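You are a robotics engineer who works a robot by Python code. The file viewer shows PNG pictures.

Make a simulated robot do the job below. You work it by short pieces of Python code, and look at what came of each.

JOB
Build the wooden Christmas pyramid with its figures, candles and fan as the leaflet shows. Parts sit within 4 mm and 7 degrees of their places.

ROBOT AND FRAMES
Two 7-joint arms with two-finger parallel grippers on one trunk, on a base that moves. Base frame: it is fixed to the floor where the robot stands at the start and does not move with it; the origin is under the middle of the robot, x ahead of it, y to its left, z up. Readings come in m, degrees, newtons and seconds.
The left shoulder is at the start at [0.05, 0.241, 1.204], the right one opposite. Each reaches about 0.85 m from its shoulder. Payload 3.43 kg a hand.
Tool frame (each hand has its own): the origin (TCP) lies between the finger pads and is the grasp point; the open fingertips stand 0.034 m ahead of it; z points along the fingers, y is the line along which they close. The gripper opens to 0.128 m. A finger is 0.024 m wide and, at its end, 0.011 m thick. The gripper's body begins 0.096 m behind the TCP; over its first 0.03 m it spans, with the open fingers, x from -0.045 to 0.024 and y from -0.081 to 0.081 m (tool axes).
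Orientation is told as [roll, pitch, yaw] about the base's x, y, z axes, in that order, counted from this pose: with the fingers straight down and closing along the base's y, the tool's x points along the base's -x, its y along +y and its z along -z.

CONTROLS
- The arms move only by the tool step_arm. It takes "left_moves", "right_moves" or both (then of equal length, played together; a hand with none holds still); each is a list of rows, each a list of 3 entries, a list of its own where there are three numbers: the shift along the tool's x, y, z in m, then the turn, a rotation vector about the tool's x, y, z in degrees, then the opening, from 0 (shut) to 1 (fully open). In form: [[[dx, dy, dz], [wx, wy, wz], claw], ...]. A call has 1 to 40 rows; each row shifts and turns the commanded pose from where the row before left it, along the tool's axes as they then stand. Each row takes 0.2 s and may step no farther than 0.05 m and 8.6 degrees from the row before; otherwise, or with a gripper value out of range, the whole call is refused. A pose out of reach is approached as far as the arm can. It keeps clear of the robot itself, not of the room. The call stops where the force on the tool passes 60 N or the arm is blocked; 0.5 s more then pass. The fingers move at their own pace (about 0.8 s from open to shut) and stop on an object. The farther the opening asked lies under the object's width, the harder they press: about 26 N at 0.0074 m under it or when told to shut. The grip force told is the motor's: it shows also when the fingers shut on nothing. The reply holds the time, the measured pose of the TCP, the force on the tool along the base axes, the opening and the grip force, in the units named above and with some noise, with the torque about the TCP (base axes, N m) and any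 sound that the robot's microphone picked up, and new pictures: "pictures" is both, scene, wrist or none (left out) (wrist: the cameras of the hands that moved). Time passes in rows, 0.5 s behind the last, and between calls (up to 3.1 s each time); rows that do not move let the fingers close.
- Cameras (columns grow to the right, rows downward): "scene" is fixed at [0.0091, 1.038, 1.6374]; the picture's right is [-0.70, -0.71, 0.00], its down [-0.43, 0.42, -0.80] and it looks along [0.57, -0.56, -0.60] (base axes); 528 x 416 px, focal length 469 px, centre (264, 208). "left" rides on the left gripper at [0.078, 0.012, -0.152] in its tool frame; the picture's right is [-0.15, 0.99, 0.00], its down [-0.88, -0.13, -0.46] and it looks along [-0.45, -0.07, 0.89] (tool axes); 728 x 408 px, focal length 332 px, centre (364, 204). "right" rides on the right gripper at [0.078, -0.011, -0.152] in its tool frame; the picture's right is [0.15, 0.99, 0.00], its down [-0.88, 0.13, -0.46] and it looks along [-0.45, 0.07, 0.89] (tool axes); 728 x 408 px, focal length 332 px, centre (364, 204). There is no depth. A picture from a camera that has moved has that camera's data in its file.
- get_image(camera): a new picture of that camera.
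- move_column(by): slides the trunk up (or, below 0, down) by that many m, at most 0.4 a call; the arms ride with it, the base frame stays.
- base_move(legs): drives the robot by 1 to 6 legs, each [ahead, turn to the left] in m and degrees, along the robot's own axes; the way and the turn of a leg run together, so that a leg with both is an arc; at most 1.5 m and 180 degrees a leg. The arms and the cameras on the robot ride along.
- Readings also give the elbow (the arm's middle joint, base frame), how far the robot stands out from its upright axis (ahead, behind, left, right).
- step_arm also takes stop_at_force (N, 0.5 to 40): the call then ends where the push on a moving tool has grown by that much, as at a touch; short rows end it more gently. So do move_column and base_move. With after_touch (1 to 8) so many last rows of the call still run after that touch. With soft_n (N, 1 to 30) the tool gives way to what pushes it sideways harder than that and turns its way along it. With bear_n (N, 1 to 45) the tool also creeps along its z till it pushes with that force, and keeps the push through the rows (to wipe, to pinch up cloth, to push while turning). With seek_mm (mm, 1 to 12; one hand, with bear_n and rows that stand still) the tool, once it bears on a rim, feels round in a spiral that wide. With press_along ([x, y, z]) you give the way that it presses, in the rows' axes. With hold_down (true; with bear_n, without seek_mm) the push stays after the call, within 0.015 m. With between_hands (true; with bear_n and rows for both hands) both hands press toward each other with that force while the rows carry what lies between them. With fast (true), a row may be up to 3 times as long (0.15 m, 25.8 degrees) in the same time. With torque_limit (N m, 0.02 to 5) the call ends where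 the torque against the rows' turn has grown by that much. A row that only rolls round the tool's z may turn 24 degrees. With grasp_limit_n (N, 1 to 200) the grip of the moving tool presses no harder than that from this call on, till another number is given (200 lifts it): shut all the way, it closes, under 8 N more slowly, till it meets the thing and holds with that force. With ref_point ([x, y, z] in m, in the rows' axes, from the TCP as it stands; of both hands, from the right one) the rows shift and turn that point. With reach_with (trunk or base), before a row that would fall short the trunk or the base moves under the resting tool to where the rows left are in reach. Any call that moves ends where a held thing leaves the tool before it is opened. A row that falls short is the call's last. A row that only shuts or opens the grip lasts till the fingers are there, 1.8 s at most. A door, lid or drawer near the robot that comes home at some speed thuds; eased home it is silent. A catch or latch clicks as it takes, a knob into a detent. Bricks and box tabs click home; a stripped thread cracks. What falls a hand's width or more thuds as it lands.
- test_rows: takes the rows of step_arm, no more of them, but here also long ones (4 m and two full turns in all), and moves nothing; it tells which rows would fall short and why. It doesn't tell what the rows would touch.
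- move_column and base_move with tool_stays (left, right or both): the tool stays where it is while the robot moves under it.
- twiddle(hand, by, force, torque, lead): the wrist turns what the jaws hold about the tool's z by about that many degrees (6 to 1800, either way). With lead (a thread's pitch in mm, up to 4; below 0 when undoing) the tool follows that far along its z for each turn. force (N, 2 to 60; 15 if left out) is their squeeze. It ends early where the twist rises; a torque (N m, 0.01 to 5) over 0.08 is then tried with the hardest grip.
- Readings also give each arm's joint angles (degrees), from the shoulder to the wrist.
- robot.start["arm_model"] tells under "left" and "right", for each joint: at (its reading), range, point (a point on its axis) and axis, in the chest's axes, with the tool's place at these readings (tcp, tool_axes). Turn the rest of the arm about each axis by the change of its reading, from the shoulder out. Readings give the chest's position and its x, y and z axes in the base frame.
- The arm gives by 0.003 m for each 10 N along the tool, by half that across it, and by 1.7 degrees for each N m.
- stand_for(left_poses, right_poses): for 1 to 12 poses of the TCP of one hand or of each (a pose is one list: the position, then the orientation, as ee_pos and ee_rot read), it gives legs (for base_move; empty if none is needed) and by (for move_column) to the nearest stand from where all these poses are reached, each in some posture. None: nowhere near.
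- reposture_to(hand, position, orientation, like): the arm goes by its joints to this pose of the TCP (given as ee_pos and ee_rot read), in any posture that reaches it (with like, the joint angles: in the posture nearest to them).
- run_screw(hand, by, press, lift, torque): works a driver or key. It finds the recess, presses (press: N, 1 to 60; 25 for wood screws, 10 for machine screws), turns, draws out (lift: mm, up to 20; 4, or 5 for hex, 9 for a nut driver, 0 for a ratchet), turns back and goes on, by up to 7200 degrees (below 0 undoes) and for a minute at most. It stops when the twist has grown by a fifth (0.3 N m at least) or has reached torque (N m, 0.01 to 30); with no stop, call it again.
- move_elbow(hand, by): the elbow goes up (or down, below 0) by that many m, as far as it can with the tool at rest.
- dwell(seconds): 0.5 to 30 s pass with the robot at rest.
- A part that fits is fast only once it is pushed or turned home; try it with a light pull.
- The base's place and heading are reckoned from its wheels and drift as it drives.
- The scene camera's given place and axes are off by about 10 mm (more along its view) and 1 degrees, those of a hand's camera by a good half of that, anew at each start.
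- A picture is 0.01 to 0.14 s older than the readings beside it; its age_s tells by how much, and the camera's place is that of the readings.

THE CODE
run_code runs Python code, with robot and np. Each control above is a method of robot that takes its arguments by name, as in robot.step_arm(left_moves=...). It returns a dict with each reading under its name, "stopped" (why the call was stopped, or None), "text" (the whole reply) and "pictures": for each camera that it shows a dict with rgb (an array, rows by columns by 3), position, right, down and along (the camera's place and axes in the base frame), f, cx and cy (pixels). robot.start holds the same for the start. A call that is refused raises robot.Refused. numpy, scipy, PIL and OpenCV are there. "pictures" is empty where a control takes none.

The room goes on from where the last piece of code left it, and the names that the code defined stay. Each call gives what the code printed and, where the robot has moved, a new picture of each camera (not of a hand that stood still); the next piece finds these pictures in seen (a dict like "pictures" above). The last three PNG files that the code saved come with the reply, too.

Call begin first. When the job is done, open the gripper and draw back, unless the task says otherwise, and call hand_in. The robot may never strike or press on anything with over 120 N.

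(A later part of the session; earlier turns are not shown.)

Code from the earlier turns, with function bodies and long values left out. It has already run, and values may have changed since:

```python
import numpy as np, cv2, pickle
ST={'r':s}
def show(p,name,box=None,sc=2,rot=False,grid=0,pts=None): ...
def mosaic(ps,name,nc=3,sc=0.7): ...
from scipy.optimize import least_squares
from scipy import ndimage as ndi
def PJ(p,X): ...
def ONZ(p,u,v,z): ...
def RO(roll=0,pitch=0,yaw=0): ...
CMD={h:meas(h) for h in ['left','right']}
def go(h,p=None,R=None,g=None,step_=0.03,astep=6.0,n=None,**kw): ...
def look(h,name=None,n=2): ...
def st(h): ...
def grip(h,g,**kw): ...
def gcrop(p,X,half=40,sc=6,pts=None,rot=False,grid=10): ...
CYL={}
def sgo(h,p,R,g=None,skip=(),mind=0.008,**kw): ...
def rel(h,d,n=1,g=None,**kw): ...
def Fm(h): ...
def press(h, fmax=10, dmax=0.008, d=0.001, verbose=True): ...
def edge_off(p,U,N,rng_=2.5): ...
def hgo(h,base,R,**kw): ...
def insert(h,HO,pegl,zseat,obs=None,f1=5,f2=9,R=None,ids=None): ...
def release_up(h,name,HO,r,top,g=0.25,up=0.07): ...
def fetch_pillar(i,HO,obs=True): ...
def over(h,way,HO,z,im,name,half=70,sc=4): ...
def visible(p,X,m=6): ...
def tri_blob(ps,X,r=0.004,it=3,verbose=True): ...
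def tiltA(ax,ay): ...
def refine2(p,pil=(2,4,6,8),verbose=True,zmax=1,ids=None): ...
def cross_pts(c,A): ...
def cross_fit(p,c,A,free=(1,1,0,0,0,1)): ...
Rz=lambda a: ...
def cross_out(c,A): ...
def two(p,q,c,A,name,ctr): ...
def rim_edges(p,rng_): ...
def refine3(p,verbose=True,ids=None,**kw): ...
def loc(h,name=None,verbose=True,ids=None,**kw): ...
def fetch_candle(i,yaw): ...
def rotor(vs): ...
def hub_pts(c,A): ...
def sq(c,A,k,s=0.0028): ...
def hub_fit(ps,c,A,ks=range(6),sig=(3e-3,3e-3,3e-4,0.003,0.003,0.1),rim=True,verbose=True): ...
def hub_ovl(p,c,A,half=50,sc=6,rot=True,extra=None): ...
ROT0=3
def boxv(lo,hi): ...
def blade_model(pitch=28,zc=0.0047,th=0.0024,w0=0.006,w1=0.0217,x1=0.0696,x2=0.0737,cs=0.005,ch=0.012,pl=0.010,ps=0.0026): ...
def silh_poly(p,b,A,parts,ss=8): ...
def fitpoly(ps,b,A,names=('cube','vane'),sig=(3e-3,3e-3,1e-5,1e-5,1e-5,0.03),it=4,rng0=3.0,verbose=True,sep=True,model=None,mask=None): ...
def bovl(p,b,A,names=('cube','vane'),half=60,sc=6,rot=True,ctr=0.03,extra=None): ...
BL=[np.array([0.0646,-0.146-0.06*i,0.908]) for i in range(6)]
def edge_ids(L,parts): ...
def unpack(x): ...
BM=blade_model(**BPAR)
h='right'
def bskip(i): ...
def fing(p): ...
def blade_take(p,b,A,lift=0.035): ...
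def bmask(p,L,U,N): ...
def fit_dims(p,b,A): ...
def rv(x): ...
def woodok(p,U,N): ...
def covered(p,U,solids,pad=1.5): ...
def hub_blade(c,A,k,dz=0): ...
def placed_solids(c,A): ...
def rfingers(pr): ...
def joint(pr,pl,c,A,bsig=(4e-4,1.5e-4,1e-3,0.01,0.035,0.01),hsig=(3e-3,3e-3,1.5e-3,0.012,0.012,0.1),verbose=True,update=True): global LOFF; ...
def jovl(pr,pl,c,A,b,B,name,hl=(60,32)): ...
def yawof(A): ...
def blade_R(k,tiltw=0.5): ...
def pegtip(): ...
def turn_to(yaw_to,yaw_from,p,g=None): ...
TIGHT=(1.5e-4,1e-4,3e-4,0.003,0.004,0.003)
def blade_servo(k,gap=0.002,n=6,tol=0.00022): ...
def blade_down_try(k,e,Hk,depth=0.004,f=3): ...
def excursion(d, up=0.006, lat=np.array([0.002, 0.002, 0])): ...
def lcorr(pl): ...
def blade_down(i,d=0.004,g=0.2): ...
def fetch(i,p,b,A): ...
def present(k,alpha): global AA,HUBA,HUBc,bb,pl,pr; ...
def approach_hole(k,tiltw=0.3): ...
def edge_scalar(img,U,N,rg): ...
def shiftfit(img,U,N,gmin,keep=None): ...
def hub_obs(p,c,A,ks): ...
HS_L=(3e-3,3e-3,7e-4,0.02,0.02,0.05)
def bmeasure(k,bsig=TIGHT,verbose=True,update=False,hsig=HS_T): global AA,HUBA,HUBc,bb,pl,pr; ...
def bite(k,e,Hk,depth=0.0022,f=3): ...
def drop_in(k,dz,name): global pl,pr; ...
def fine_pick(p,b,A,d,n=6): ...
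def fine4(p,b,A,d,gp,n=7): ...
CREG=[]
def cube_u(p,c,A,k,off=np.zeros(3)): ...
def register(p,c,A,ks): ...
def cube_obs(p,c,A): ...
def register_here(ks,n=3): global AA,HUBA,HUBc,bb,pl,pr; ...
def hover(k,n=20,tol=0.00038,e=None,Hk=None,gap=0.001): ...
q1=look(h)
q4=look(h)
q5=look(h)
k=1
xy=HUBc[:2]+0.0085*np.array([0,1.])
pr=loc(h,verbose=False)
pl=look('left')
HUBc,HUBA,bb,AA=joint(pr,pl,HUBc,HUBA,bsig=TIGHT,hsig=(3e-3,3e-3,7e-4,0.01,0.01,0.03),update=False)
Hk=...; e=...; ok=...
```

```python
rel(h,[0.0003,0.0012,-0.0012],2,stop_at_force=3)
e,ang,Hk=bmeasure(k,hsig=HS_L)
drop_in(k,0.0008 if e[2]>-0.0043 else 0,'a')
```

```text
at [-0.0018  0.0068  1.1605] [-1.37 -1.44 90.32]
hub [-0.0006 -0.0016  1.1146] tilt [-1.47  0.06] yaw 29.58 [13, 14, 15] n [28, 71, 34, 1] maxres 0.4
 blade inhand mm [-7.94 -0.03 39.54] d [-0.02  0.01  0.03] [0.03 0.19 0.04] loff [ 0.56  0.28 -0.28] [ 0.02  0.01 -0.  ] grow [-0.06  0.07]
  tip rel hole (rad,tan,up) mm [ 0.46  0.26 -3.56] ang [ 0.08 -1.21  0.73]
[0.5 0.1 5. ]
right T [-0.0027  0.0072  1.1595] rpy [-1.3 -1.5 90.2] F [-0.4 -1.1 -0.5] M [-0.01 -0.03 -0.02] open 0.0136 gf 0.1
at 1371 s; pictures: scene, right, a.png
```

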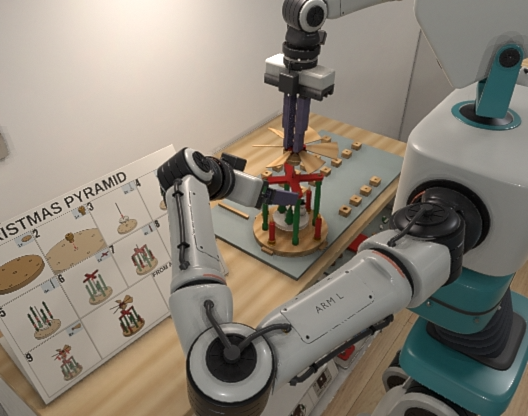

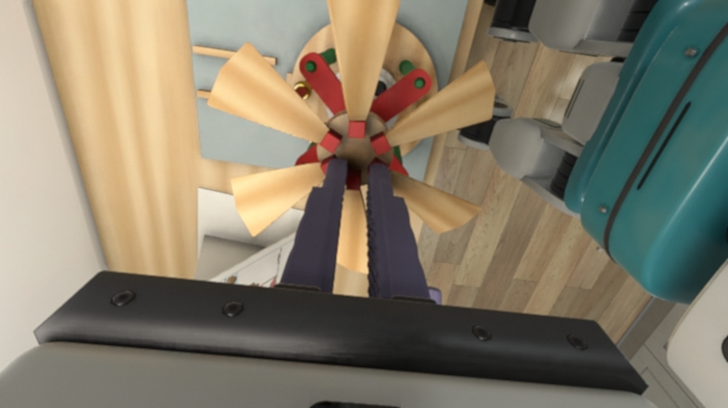

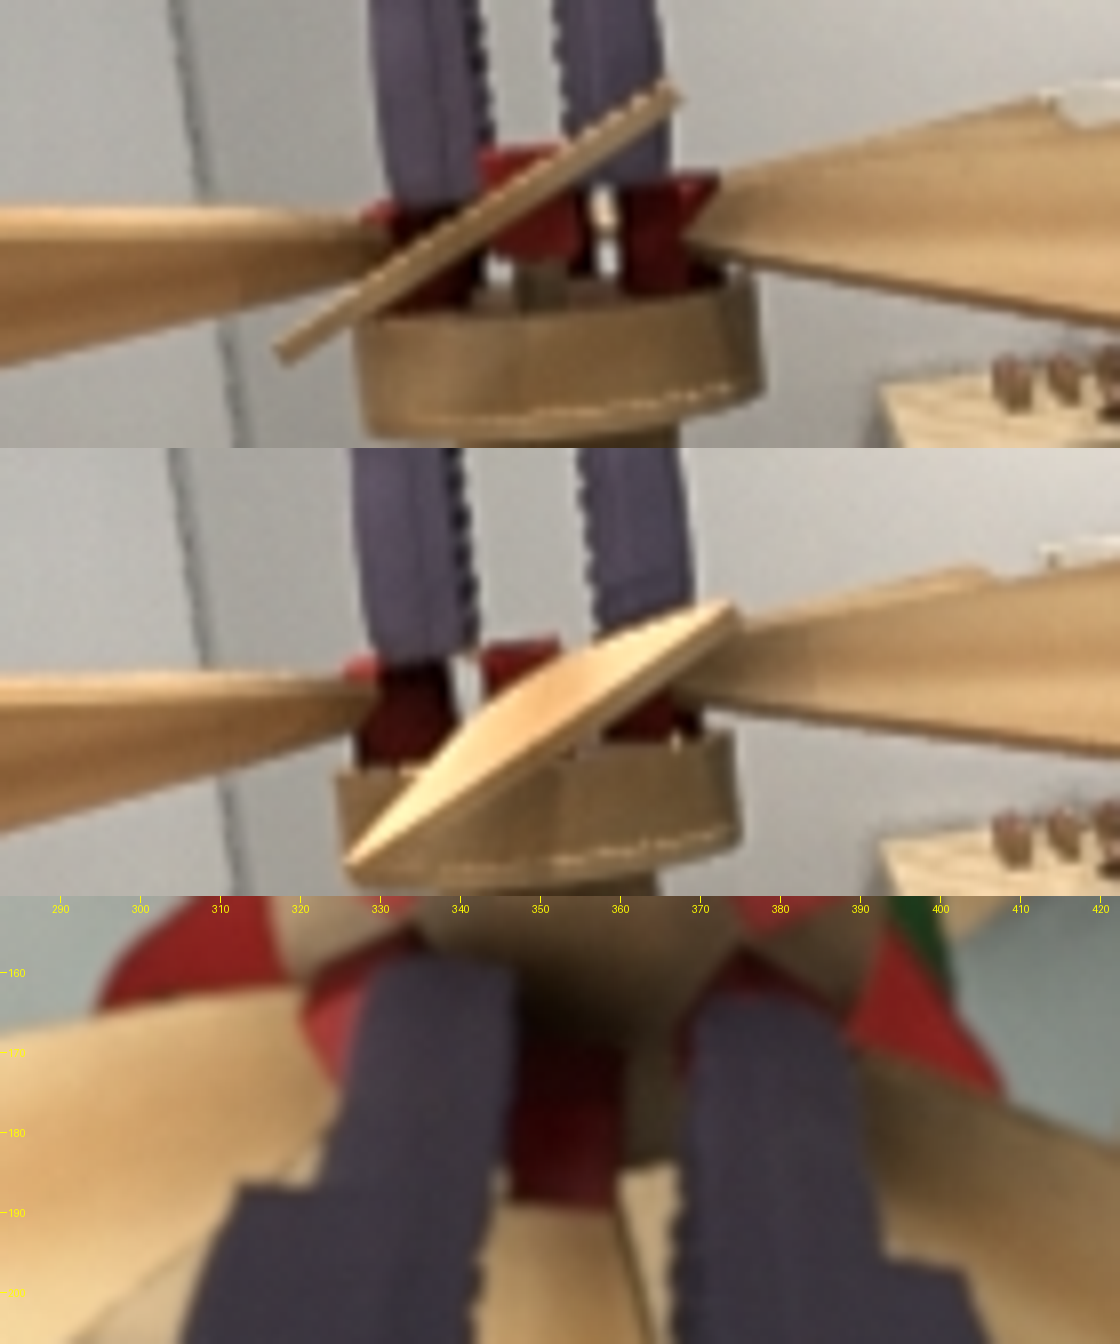

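```python
rel(h,[0,0,0.012],4);rel(h,[0,0,0.03],3);grip(h,0.9)
INHUB=[0,1,2,3,4,5];CREG.clear()
pl=look('left');pr=loc(h,verbose=True)
mosaic([gcrop(pl,HUBc+[0,0,-0.01],(120,50),5,rot=True),gcrop(pr,HUBc,(120,100),5)[:500],gcrop(pr,HUBc,(120,100),5)[500:]],'b',nc=1,sc=1)
show(pl,'c',sc=1.6,rot=True)
```

```text
refine3 n 0 75 dt [-0.37 -0.28 -0.09] dR [-0.01  0.03 -0.  ] res - 0.08
 at [-0.0027  0.0081  1.201 ] [-1.35 -1.47 90.36]
at 1375 s; pictures: scene, right, b.png, c.png
```

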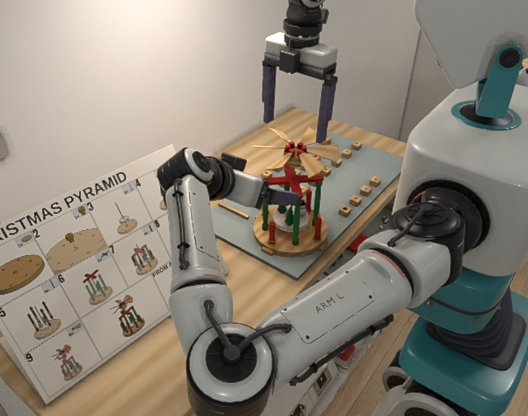

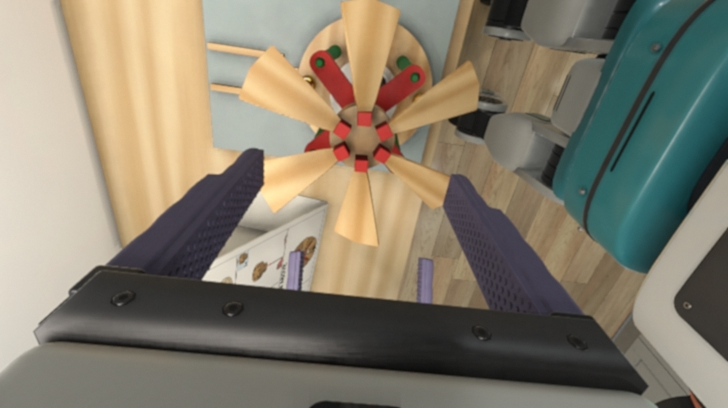

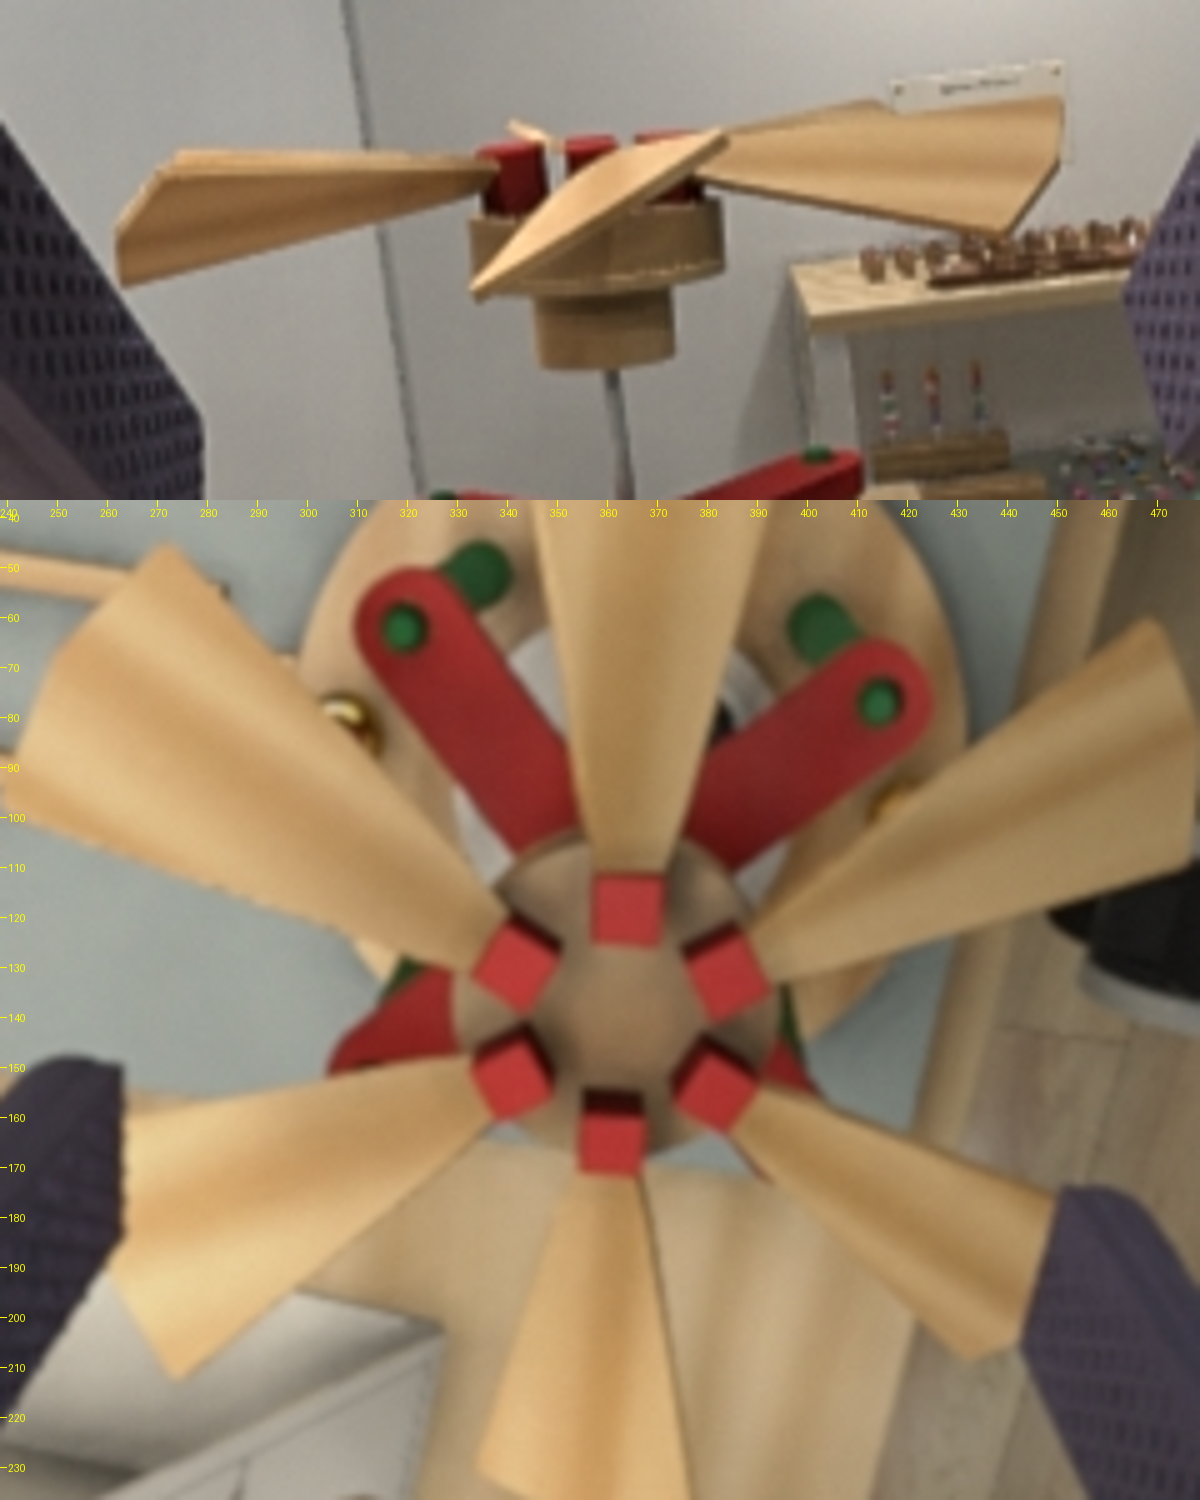

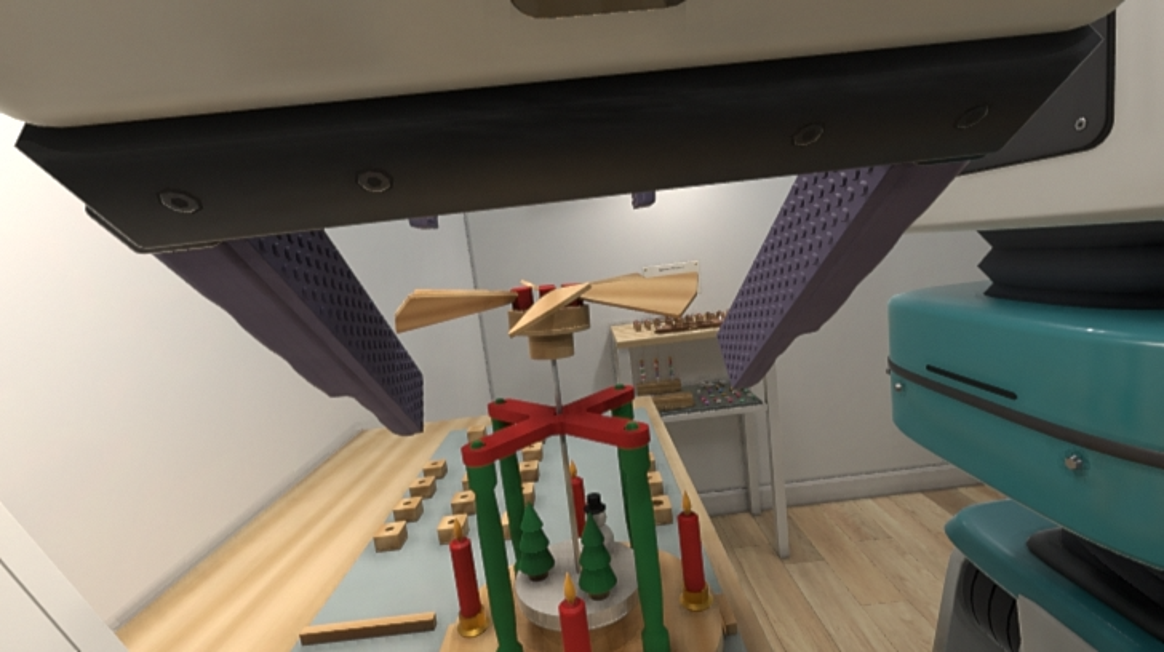

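```python
def fan_fit(ps,c,A,verbose=True,its=5):
    # hub pose + per-blade (dz, droop, yaw) from vane outlines in several right views
    c0=np.array(c,float);A0=A.copy();x=np.zeros(6+18);sig=np.r_[4e-3,4e-3,1e-3,0.05,0.05,0.15,[4e-4,0.02,0.02]*6]
    def ap(x):
        c1=c0+x[:3];A1=rv(x[3:6])@A0;P=hub_pts(c1,A1)
        return c1,A1,[(P[k]+A1[:,2]*(x[6+3*k]+0.0008),A1@Rz(60*k)@rv([0,0,x[8+3*k]])@rv([0,x[7+3*k]+0.035,0])) for k in range(6)]
    for it in range(its):
        c1,A1,Bs=ap(x);D=[]
        for p in ps:
            for k,(b_,B_) in enumerate(Bs):
                L,U,N=silh_poly(p,b_,B_,[BM['cube'],BM['vane']]);off,ok=edge_off(p,U,N,[6,4,3,2,1.5][min(it,4)])
                ok&=~covered(p,U,[bb_+BM[n][0]@BB.T for j,(bb_,BB) in enumerate(Bs) if j!=k for n in ('cube','vane')],1.0)
                D.append((p,k,L[ok],U[ok]+off[ok,None]*N[ok],N[ok]))
        def res(x):
            _,_,Bs=ap(x)
            return np.concatenate([((PJ(p,Bs[k][0]+L@Bs[k][1].T)-U)*N).sum(1)/np.where(L[:,0]>0.0052,0.7,0.35) for p,k,L,U,N in D]+[x/sig])
        f=least_squares(res,x,loss='cauchy',f_scale=[4,2,1,1,1][min(it,4)],x_scale=np.minimum(sig,np.r_[[1e-3]*3,[0.02]*3,[1e-3,0.02,0.02]*6]));x=f.x
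    c1,A1,Bs=ap(x)
    if verbose:
        print('fan',c1,'tilt',np.degrees(A1[:2,2]).round(2),'yaw',yawof(A1).round(2),'med',np.median(np.abs(f.fun[:-24])).round(2))
        print(' dz',(x[6::3]*1e3).round(1),'droop',(np.degrees(x[7::3])+2).round(1),'yaw',np.degrees(x[8::3]).round(1))
    return c1,A1,Bs
def fan_ovl(p,Bs,c,half=140,sc=3.5,rot=False):
    U=np.concatenate([silh_poly(p,b_,B_,[BM['cube'],BM['vane']])[1][::3] for b_,B_ in Bs]);return gcrop(p,c,half,sc,U,rot=rot)
def green_tops(p):
    out=[]
    for sx,sy in [(1,1),(-1,1),(-1,-1),(1,-1)]:
        X=np.array([sx*0.04267,sy*0.04267,1.048]);u,v=PJ(p,X)
        if not visible(p,X,4): continue
        f=p['rgb'].astype(float);y0,x0=int(v)-9,int(u)-9
        if y0<0: continue
        w=f[y0:y0+19,x0:x0+19];m=(w[...,1]>w[...,0]*1.0);lab,n=ndi.label(m)
        best=None
        for i in range(1,n+1):
            yy,xx=np.nonzero(lab==i)
            if 25<len(yy)<110 and yy.min()>0 and xx.min()>0 and yy.max()<18 and xx.max()<18: best=(xx.mean()+x0,yy.mean()+y0)
        if best: out.append(((sx,sy),((ONZ(p,*best,1.048)-X)[:2]*1e3).round(1)))
    return out
FV=[pr];print(green_tops(pr))
sgo(h,[0.0,0.0,1.21],RO(0,0,0));FV.append(loc(h));print(green_tops(FV[-1]))
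sgo(h,[0.0,0.0,1.21],RO(0,0,90));sgo(h,[0.0,0.0,1.21],RO(0,0,180));FV.append(loc(h));print(green_tops(FV[-1]))
FC,FA,FB=fan_fit(FV,[-0.003,-0.003,1.1147],Rz(35))
mosaic([fan_ovl(v,FB,FC) for v in FV[:2]],'a',nc=2,sc=0.8)
```

```text
[((-1, -1), array([0.5, 0. ])), ((1, -1), array([ 0.2, -0. ]))]
refine3 n 7 41 dt [ 0.05 -1.63  0.11] dR [-0.02  0.01  0.  ] res 0.51 0.08
 at [-0.0001 -0.002   1.2106] [-0.16 -0.13 -0.24]
[]
refine3 n 8 51 dt [-2.04 -1.49 -0.14] dR [ 0.    0.11 -0.07] res 0.77 0.07
 at [0.0001 0.0008 1.2108] [  0.1   -0.23 179.97]
[((-1, -1), array([0.4, 0.2]))]
fan [-0.0027 -0.0015  1.1153] tilt [-2.33 -1.6 ] yaw 34.21 med 0.45
 dz [-0.  -0.  -0.3  0.2 -0.   0.2] droop [2.2 3.1 3.7 3.4 2.6 2. ] yaw [-0.3  0.2 -0.3  0.1 -0.1  0.2]
at 1387 s; pictures: scene, right, a.png
```

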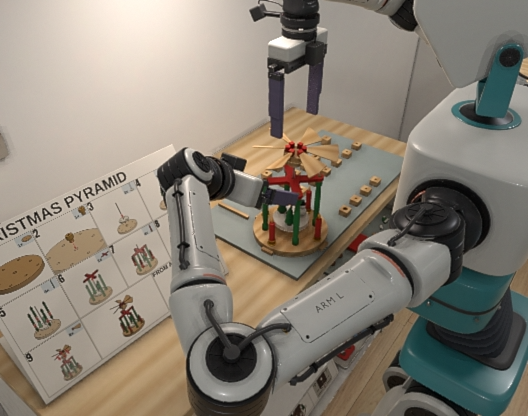

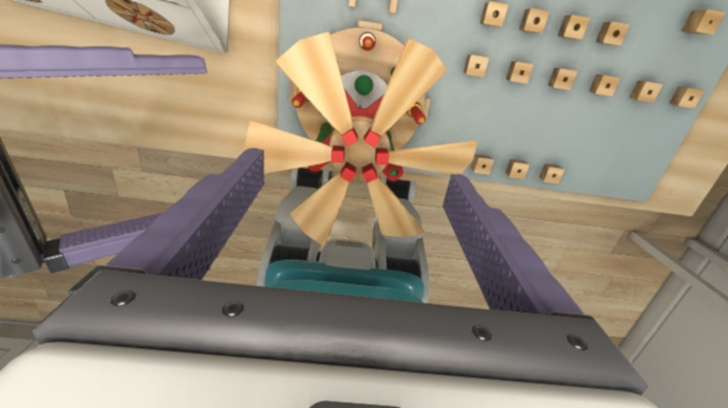

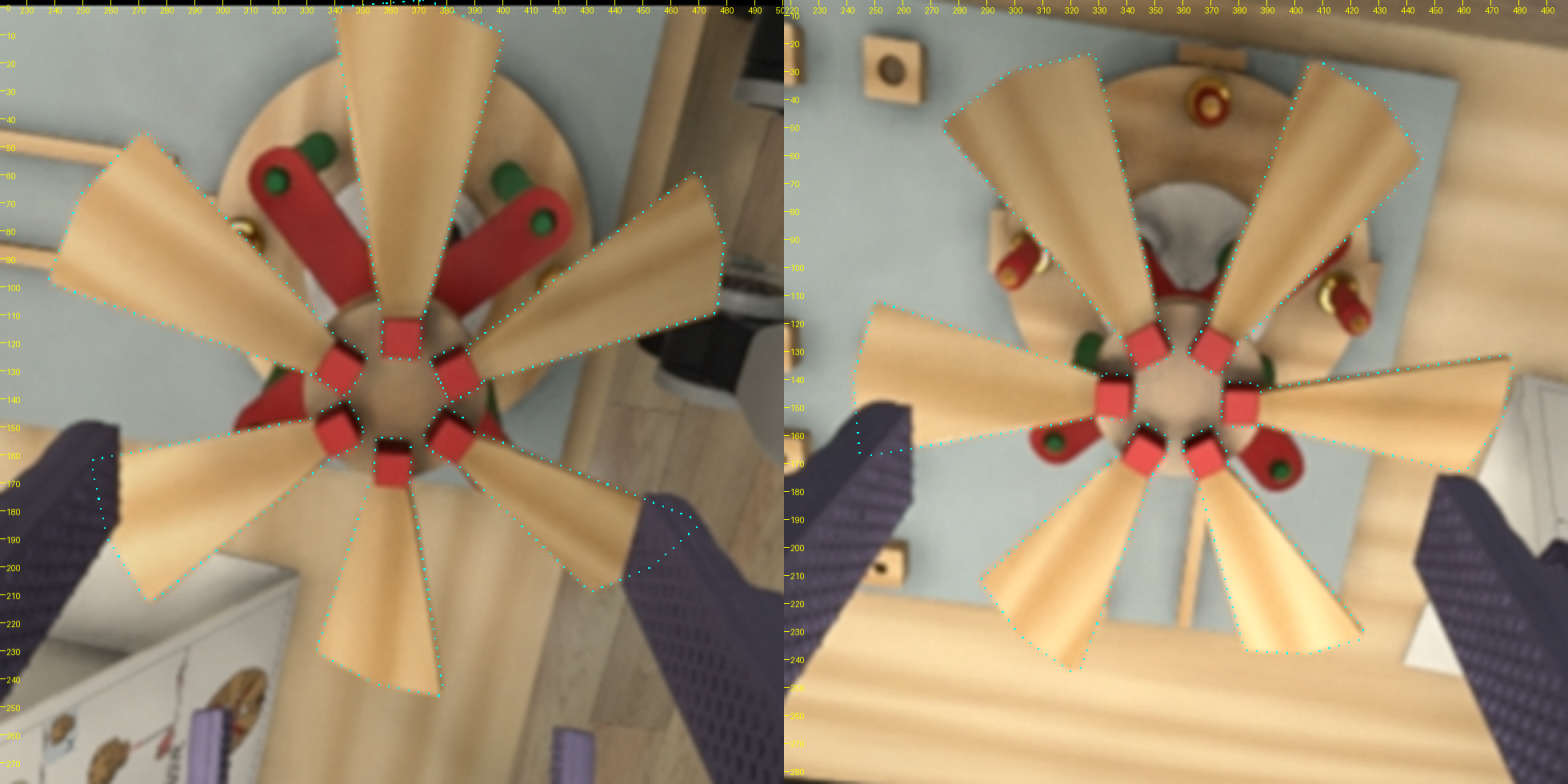

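```python
LP_HI=(CMD['left'][0].copy(),CMD['left'][1].copy())
sgo('left',CMD['left'][0]+[0,0.012,-0.045],CMD['left'][1])
pl=loc('left');print(ROT0)
ROT0=-1
an=rotor([pl,FV[2]])
an=rotor([pl])
show(pl,'b',box=(200,0,540,300),sc=3.5,rot=True)
```

```text
refine3 n 0 72 dt [-1.7  -0.71  1.41] dR [-0.1   0.01 -0.02] res - 0.05
 at [-0.0224  0.1619  1.0692] [  0.28 -54.86 -85.3 ]
3
[[ 0.0266 -0.0014  0.9394]
 [-0.0126  0.0222  0.9381]
 [-0.0148 -0.0223  0.9371]] [-0.0003 -0.0005  0.9382] [  -1.914   118.5421 -123.6412]
[[ 0.027  -0.0032  0.9387]
 [-0.0127  0.0249  0.9397]
 [-0.0148 -0.0218  0.9373]] [-0.0001 -0.      0.9386] [  -6.6228  116.7002 -123.9007]
at 1388 s; pictures: scene, left, b.png
```

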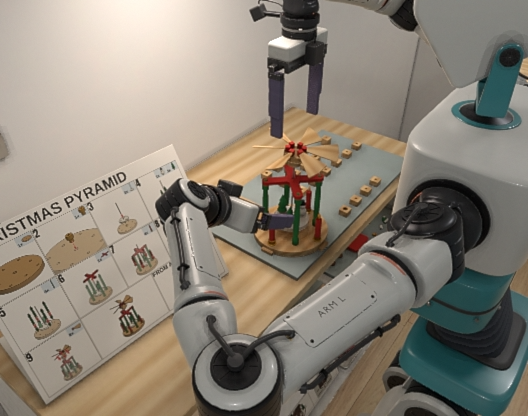

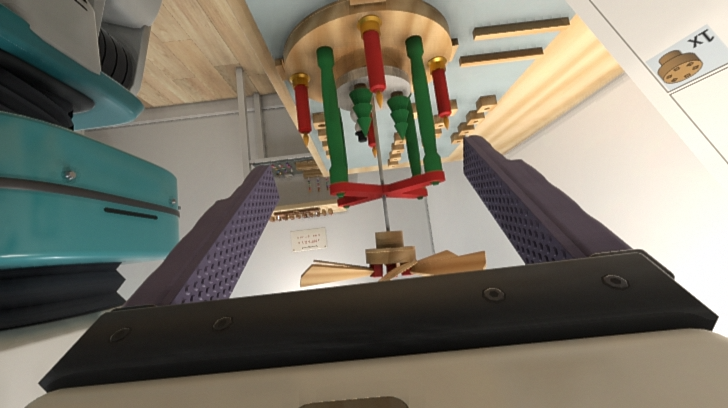

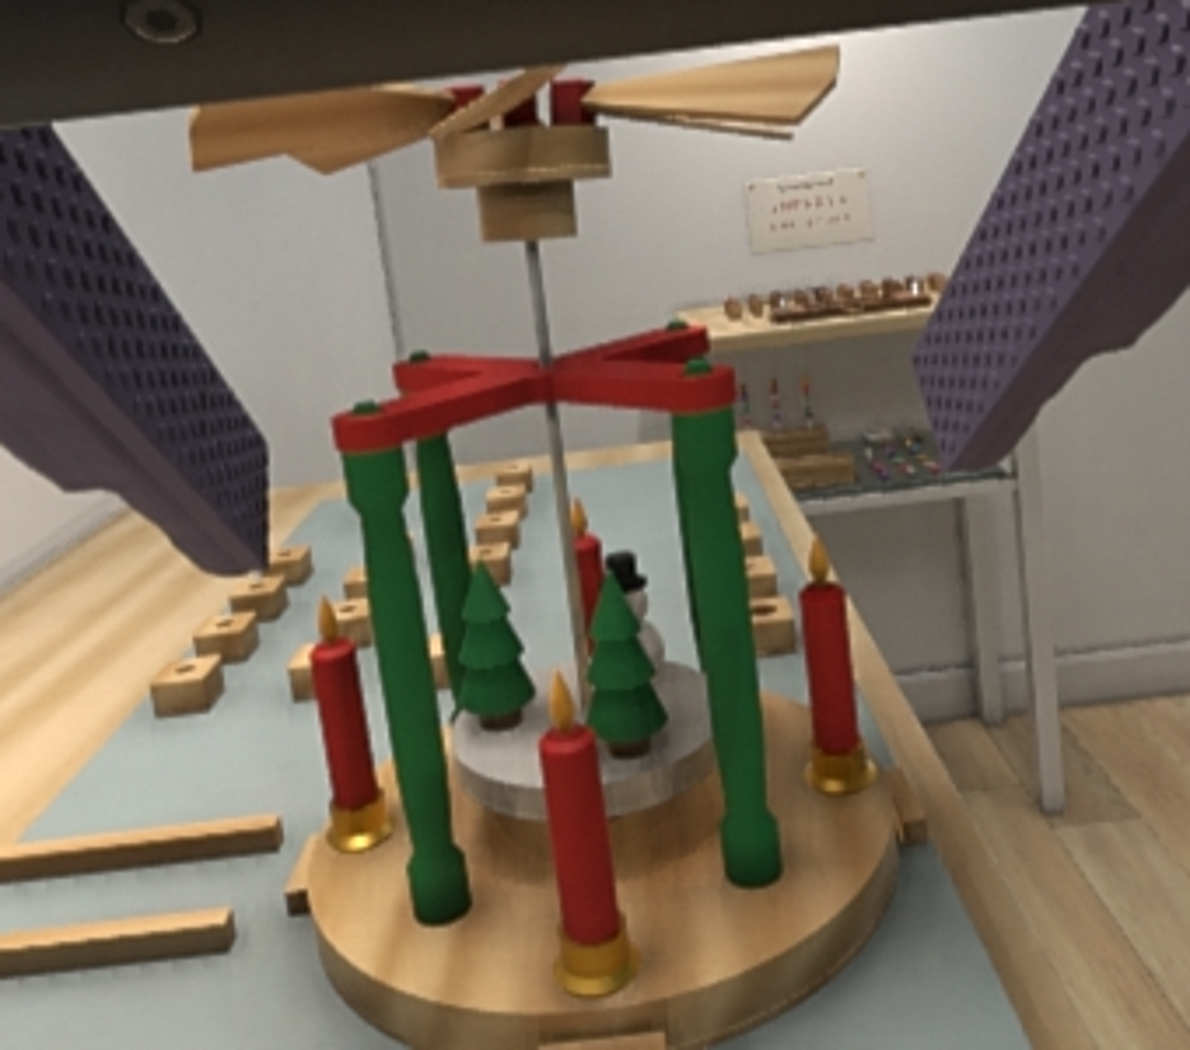

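```python
sgo('left',LP_HI[0]+[0,0.003,-0.01],LP_HI[1]);pl=loc('left')
def side():
    pl=look('left');return pl,gcrop(pl,[0,0,1.098],(110,52),5,rot=True)
pl,s0=side()
R=RO(0,0,184.2)
go(h,[-0.0015,-0.001,1.18],R,g=0.094)
p=loc(h)
go(h,[-0.0015,-0.001,1.167],R,step_=0.005);p=loc(h);pl,s1=side()
r=rel(h,[0,0,-0.009],9,stop_at_force=3.5);print(Fm(h).round(1));p=loc(h);pl,s2=side()
mosaic([s0,s1,s2],'c',nc=1,sc=1)
```

```text
refine3 n 0 20 dt [-0.71 -0.5   1.25] dR [-0.06  0.02 -0.01] res - 0.08
 at [-0.0199  0.1514  1.1052] [  0.28 -54.86 -85.35]
refine3 n 8 55 dt [-0.91 -1.23 -0.34] dR [0.02 0.15 0.01] res 0.75 0.06
 at [-0.0025 -0.0007  1.1793] [  -0.11    0.21 -175.56]
refine3 n 8 59 dt [-0.46 -1.47 -0.84] dR [ 0.02  0.05 -0.05] res 0.88 0.08
 at [-0.0005 -0.0015  1.1679] [  -0.13    0.22 -176.06]
STOPPED: stopped in row 9 (right hand): the force on the tool changed by as much as was asked; the commanded pose now lies on the row's line, as far along as the tool got
[-0.9 -0.5  0.5]
refine3 n 7 59 dt [-0.33 -1.8  -1.06] dR [ 0.01  0.05 -0.05] res 0.88 0.06
 at [-0.0007 -0.0012  1.16  ] [  -0.16    0.26 -176.06]
at 1398 s; pictures: scene, right, left, c.png
```

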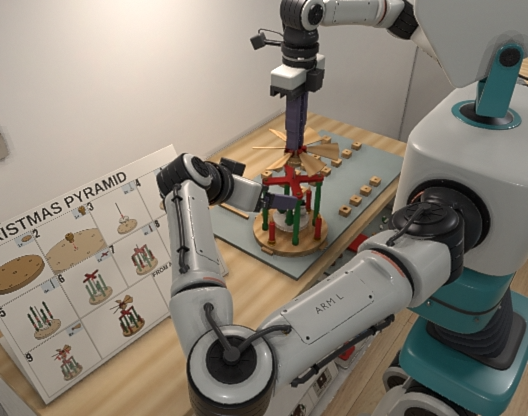

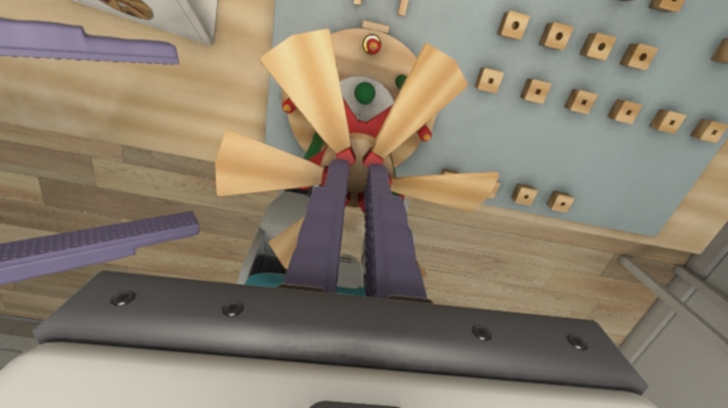

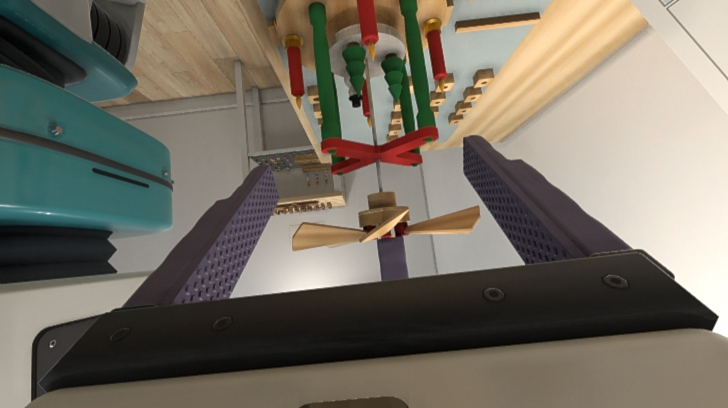

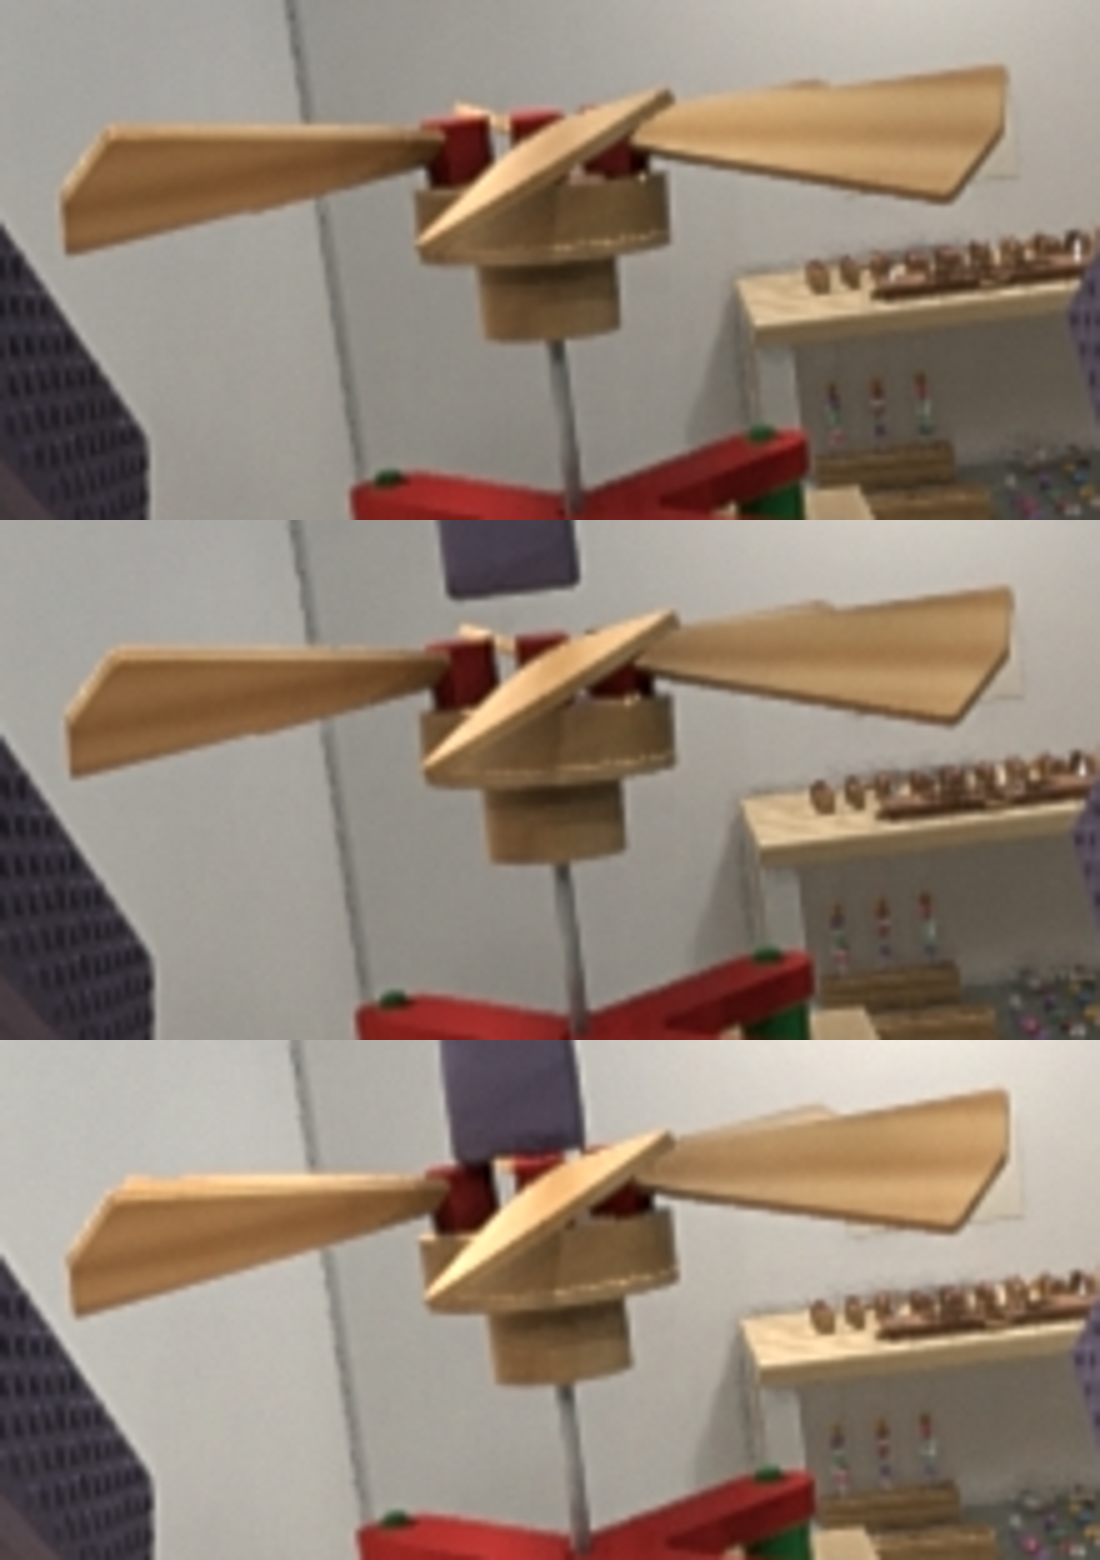

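```python
press(h,2.2,0.003)
p=loc(h,verbose=False);pl,s0=side()
FC,FA,FB=fan_fit([p,lcorr(pl)],[-0.003,-0.0015,1.1147],Rz(34))
d=np.r_[-FC[:2],0];dy=29.0-yawof(FA);print(d,dy)
go(h,CMD[h][0]+d,Rz(dy)@CMD[h][1],n=6);print(Fm(h).round(1))
p=loc(h,verbose=False);pl,s1=side()
FC,FA,FB=fan_fit([p,lcorr(pl)],FC+d,Rz(29.5))
mosaic([s0,s1],'a',nc=1,sc=1);mosaic([fan_ovl(p,FB,FC)],'b',nc=1,sc=1)
```

```text
1 [-0.5 -0.   2.8] [-0.0002 -0.0003  1.1611]
 at [-0.0009 -0.0012  1.1599] [  -0.17    0.26 -176.07]
fan [-0.0034 -0.0016  1.1143] tilt [0.35 0.47] yaw 34.23 med 0.37
 dz [ 0.   0.5  0.1 -0.4  0.  -1. ] droop [1.2 0.6 2.7 2.5 2.7 1.3] yaw [-0.2 -0.3 -0.1  0.3 -0.1  0.2]
[0.0034 0.0016 0.    ] -5.22687776282919
[ 0.2 -0.3  2.6]
 at [0.0031 0.0001 1.1596] [  0.04  -0.05 178.91]
fan [ 0.0003 -0.0003  1.1142] tilt [0.96 0.47] yaw 29.33 med 0.28
 dz [-0.1  0.2  0.1 -0.3  0.5 -0.8] droop [ 0.1  1.8  3.2  2.5  2.  -0.2] yaw [-0.5  0.  -0.1 -0.1 -0.   0.2]
at 1403 s; pictures: scene, right, a.png, b.png
```

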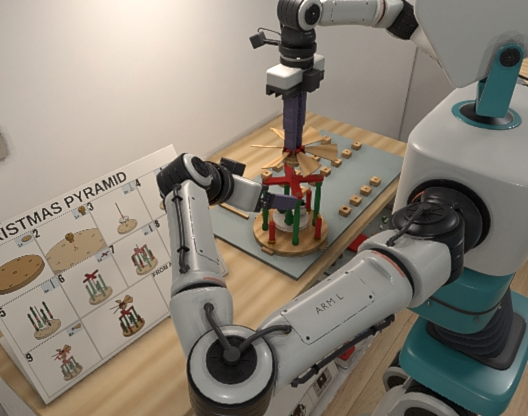

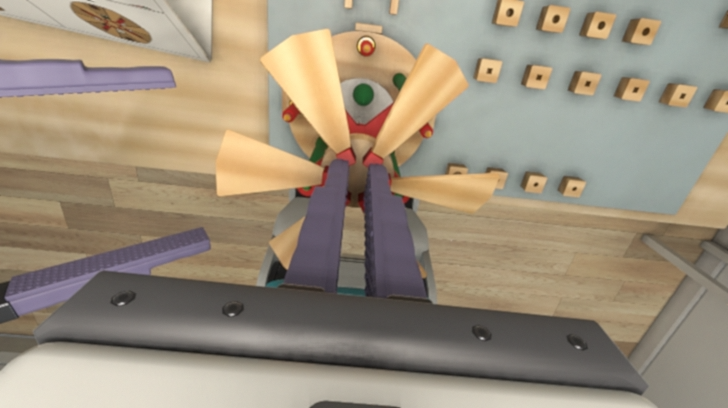

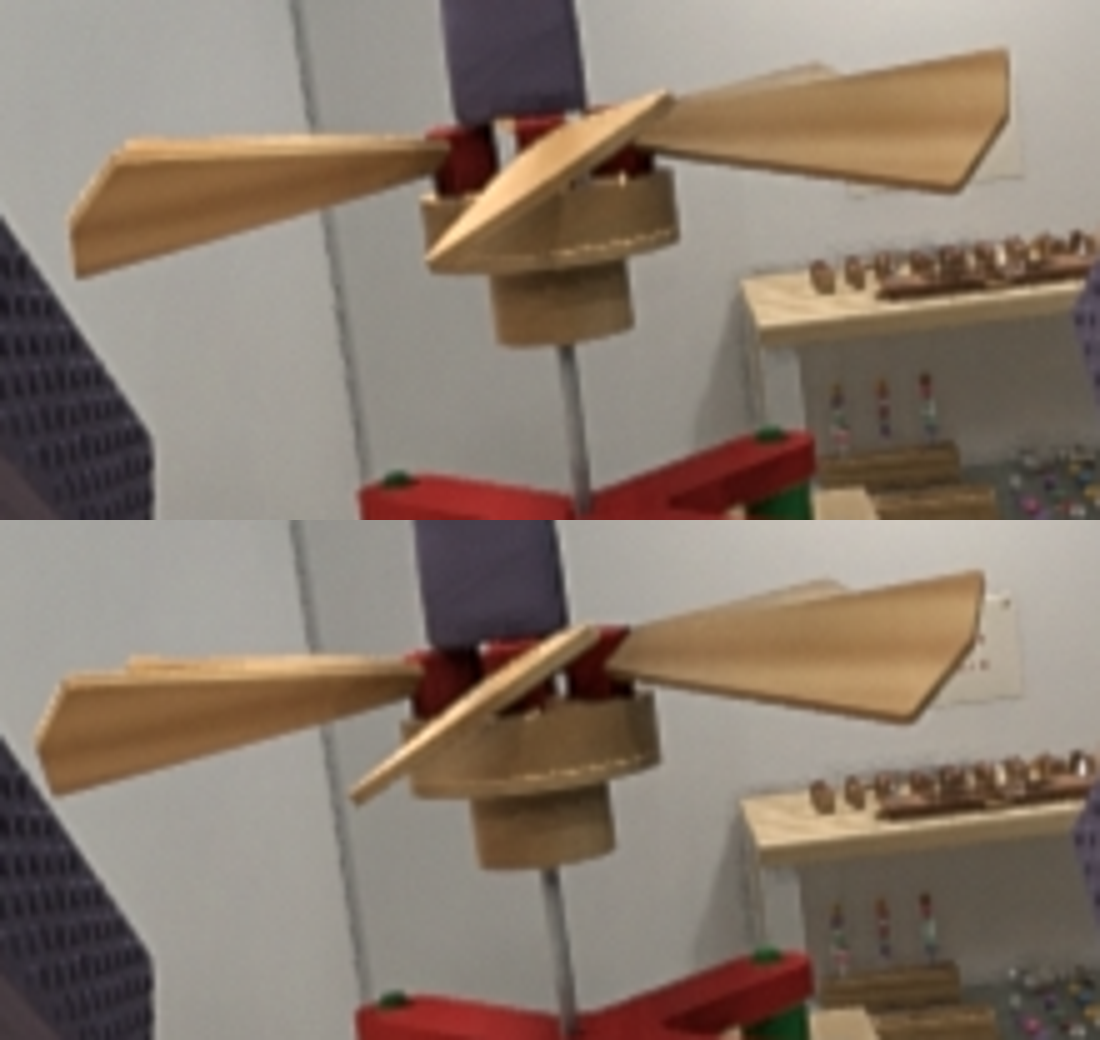

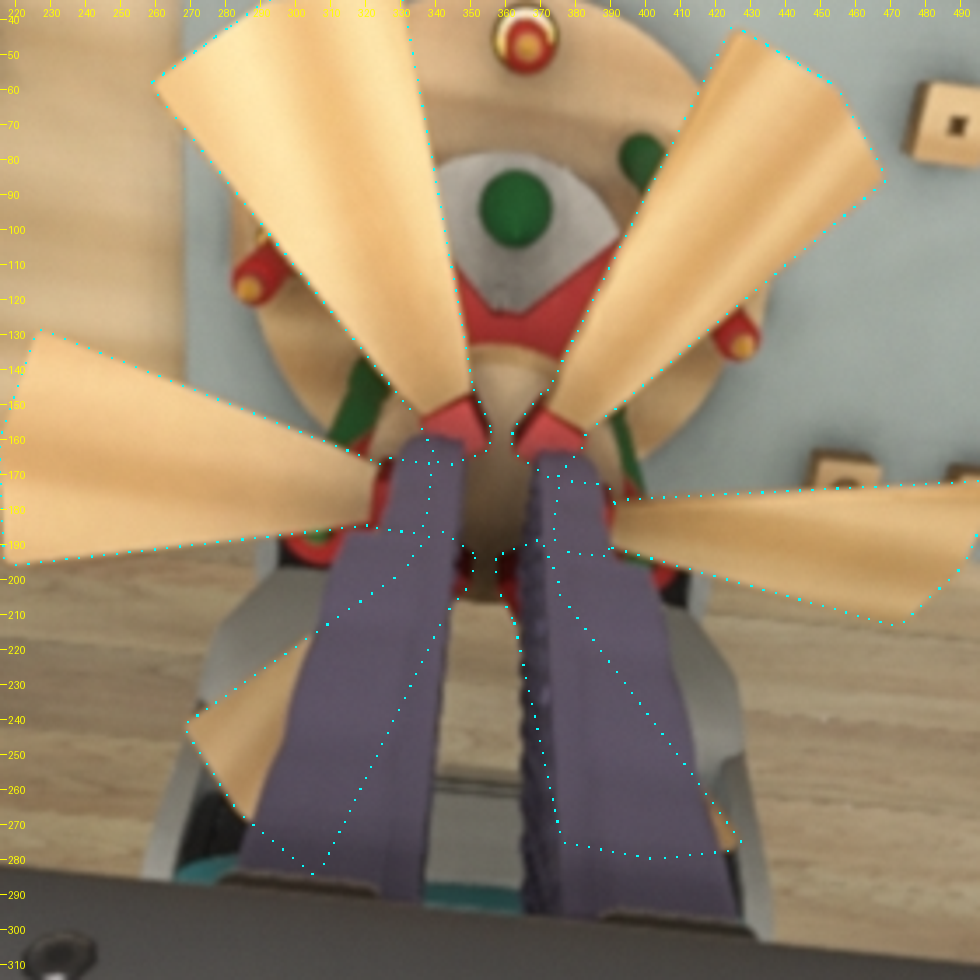

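```python
rel(h,[0,0,0.004],8);rel(h,[0,0,0.046],5);grip(h,0.9)
robot.dwell(seconds=5)
pl,s0=side()
FV=[loc(h)];print(green_tops(FV[-1]))
sgo(h,[0.0,0.0,1.21],RO(0,0,90));FV.append(loc(h));print(green_tops(FV[-1]))
sgo(h,[0.0,0.0,1.21],RO(0,0,0));FV.append(loc(h));print(green_tops(FV[-1]))
FC,FA,FB=fan_fit(FV,[0,0,1.1147],Rz(29.3))
pl,s1=side();lcorr(pl)
FC,FA,FB=fan_fit(FV+[pl],FC,FA)
ROT0=0;an=rotor([pl])
mosaic([s0,s1],'c',nc=1,sc=1);mosaic([fan_ovl(v,FB,FC) for v in FV[:2]],'a',nc=2,sc=0.8)
```

```text
refine3 n 8 46 dt [-0.62 -1.08 -0.26] dR [ 0.    0.07 -0.05] res 0.85 0.06
 at [0.0026 0.0003 1.2094] [ -0.03  -0.07 178.89]
[((-1, 1), array([ 0.4, -0.6])), ((-1, -1), array([ 0.7, -0.1]))]
refine3 n 0 70 dt [-0.87  1.01  0.11] dR [ 0.03  0.03 -0.  ] res - 0.06
 at [0.0009 0.0006 1.2092] [-0.07  0.19 89.96]
[((-1, -1), array([0.5, 0. ])), ((1, -1), array([ 0.1, -0.1]))]
refine3 n 7 50 dt [ 0.5  -0.52  0.36] dR [-0.01 -0.01 -0.08] res 0.48 0.09
 at [ 0.0001 -0.0015  1.2097] [ 0.14 -0.12 -0.16]
[]
fan [-0.0003  0.0006  1.1159] tilt [ 1.67 -0.11] yaw 29.18 med 0.49
 dz [ 0.3  0.6 -0.2 -0.2 -0.1  0.7] droop [1.7 3.6 4.9 4.4 2.5 2.1] yaw [-0.2 -0.1 -0.2  0.2 -0.1  0.3]
fan [-0.0003  0.0006  1.1159] tilt [ 1.83 -0.3 ] yaw 29.22 med 0.5
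 dz [ 0.2  0.2 -0.2 -0.4 -0.1  0.6] droop [2.2 2.8 5.6 4.5 2.2 1.7] yaw [-0.2 -0.2 -0.3  0.2 -0.2  0.2]
[[ 0.0268 -0.0019  0.9383]
 [-0.0123  0.0251  0.9384]
 [-0.0157 -0.0215  0.9371]] [-0.0004  0.0006  0.938 ] [  -5.1464  115.933  -124.6235]
at 1422 s; pictures: scene, right, c.png, a.png
```

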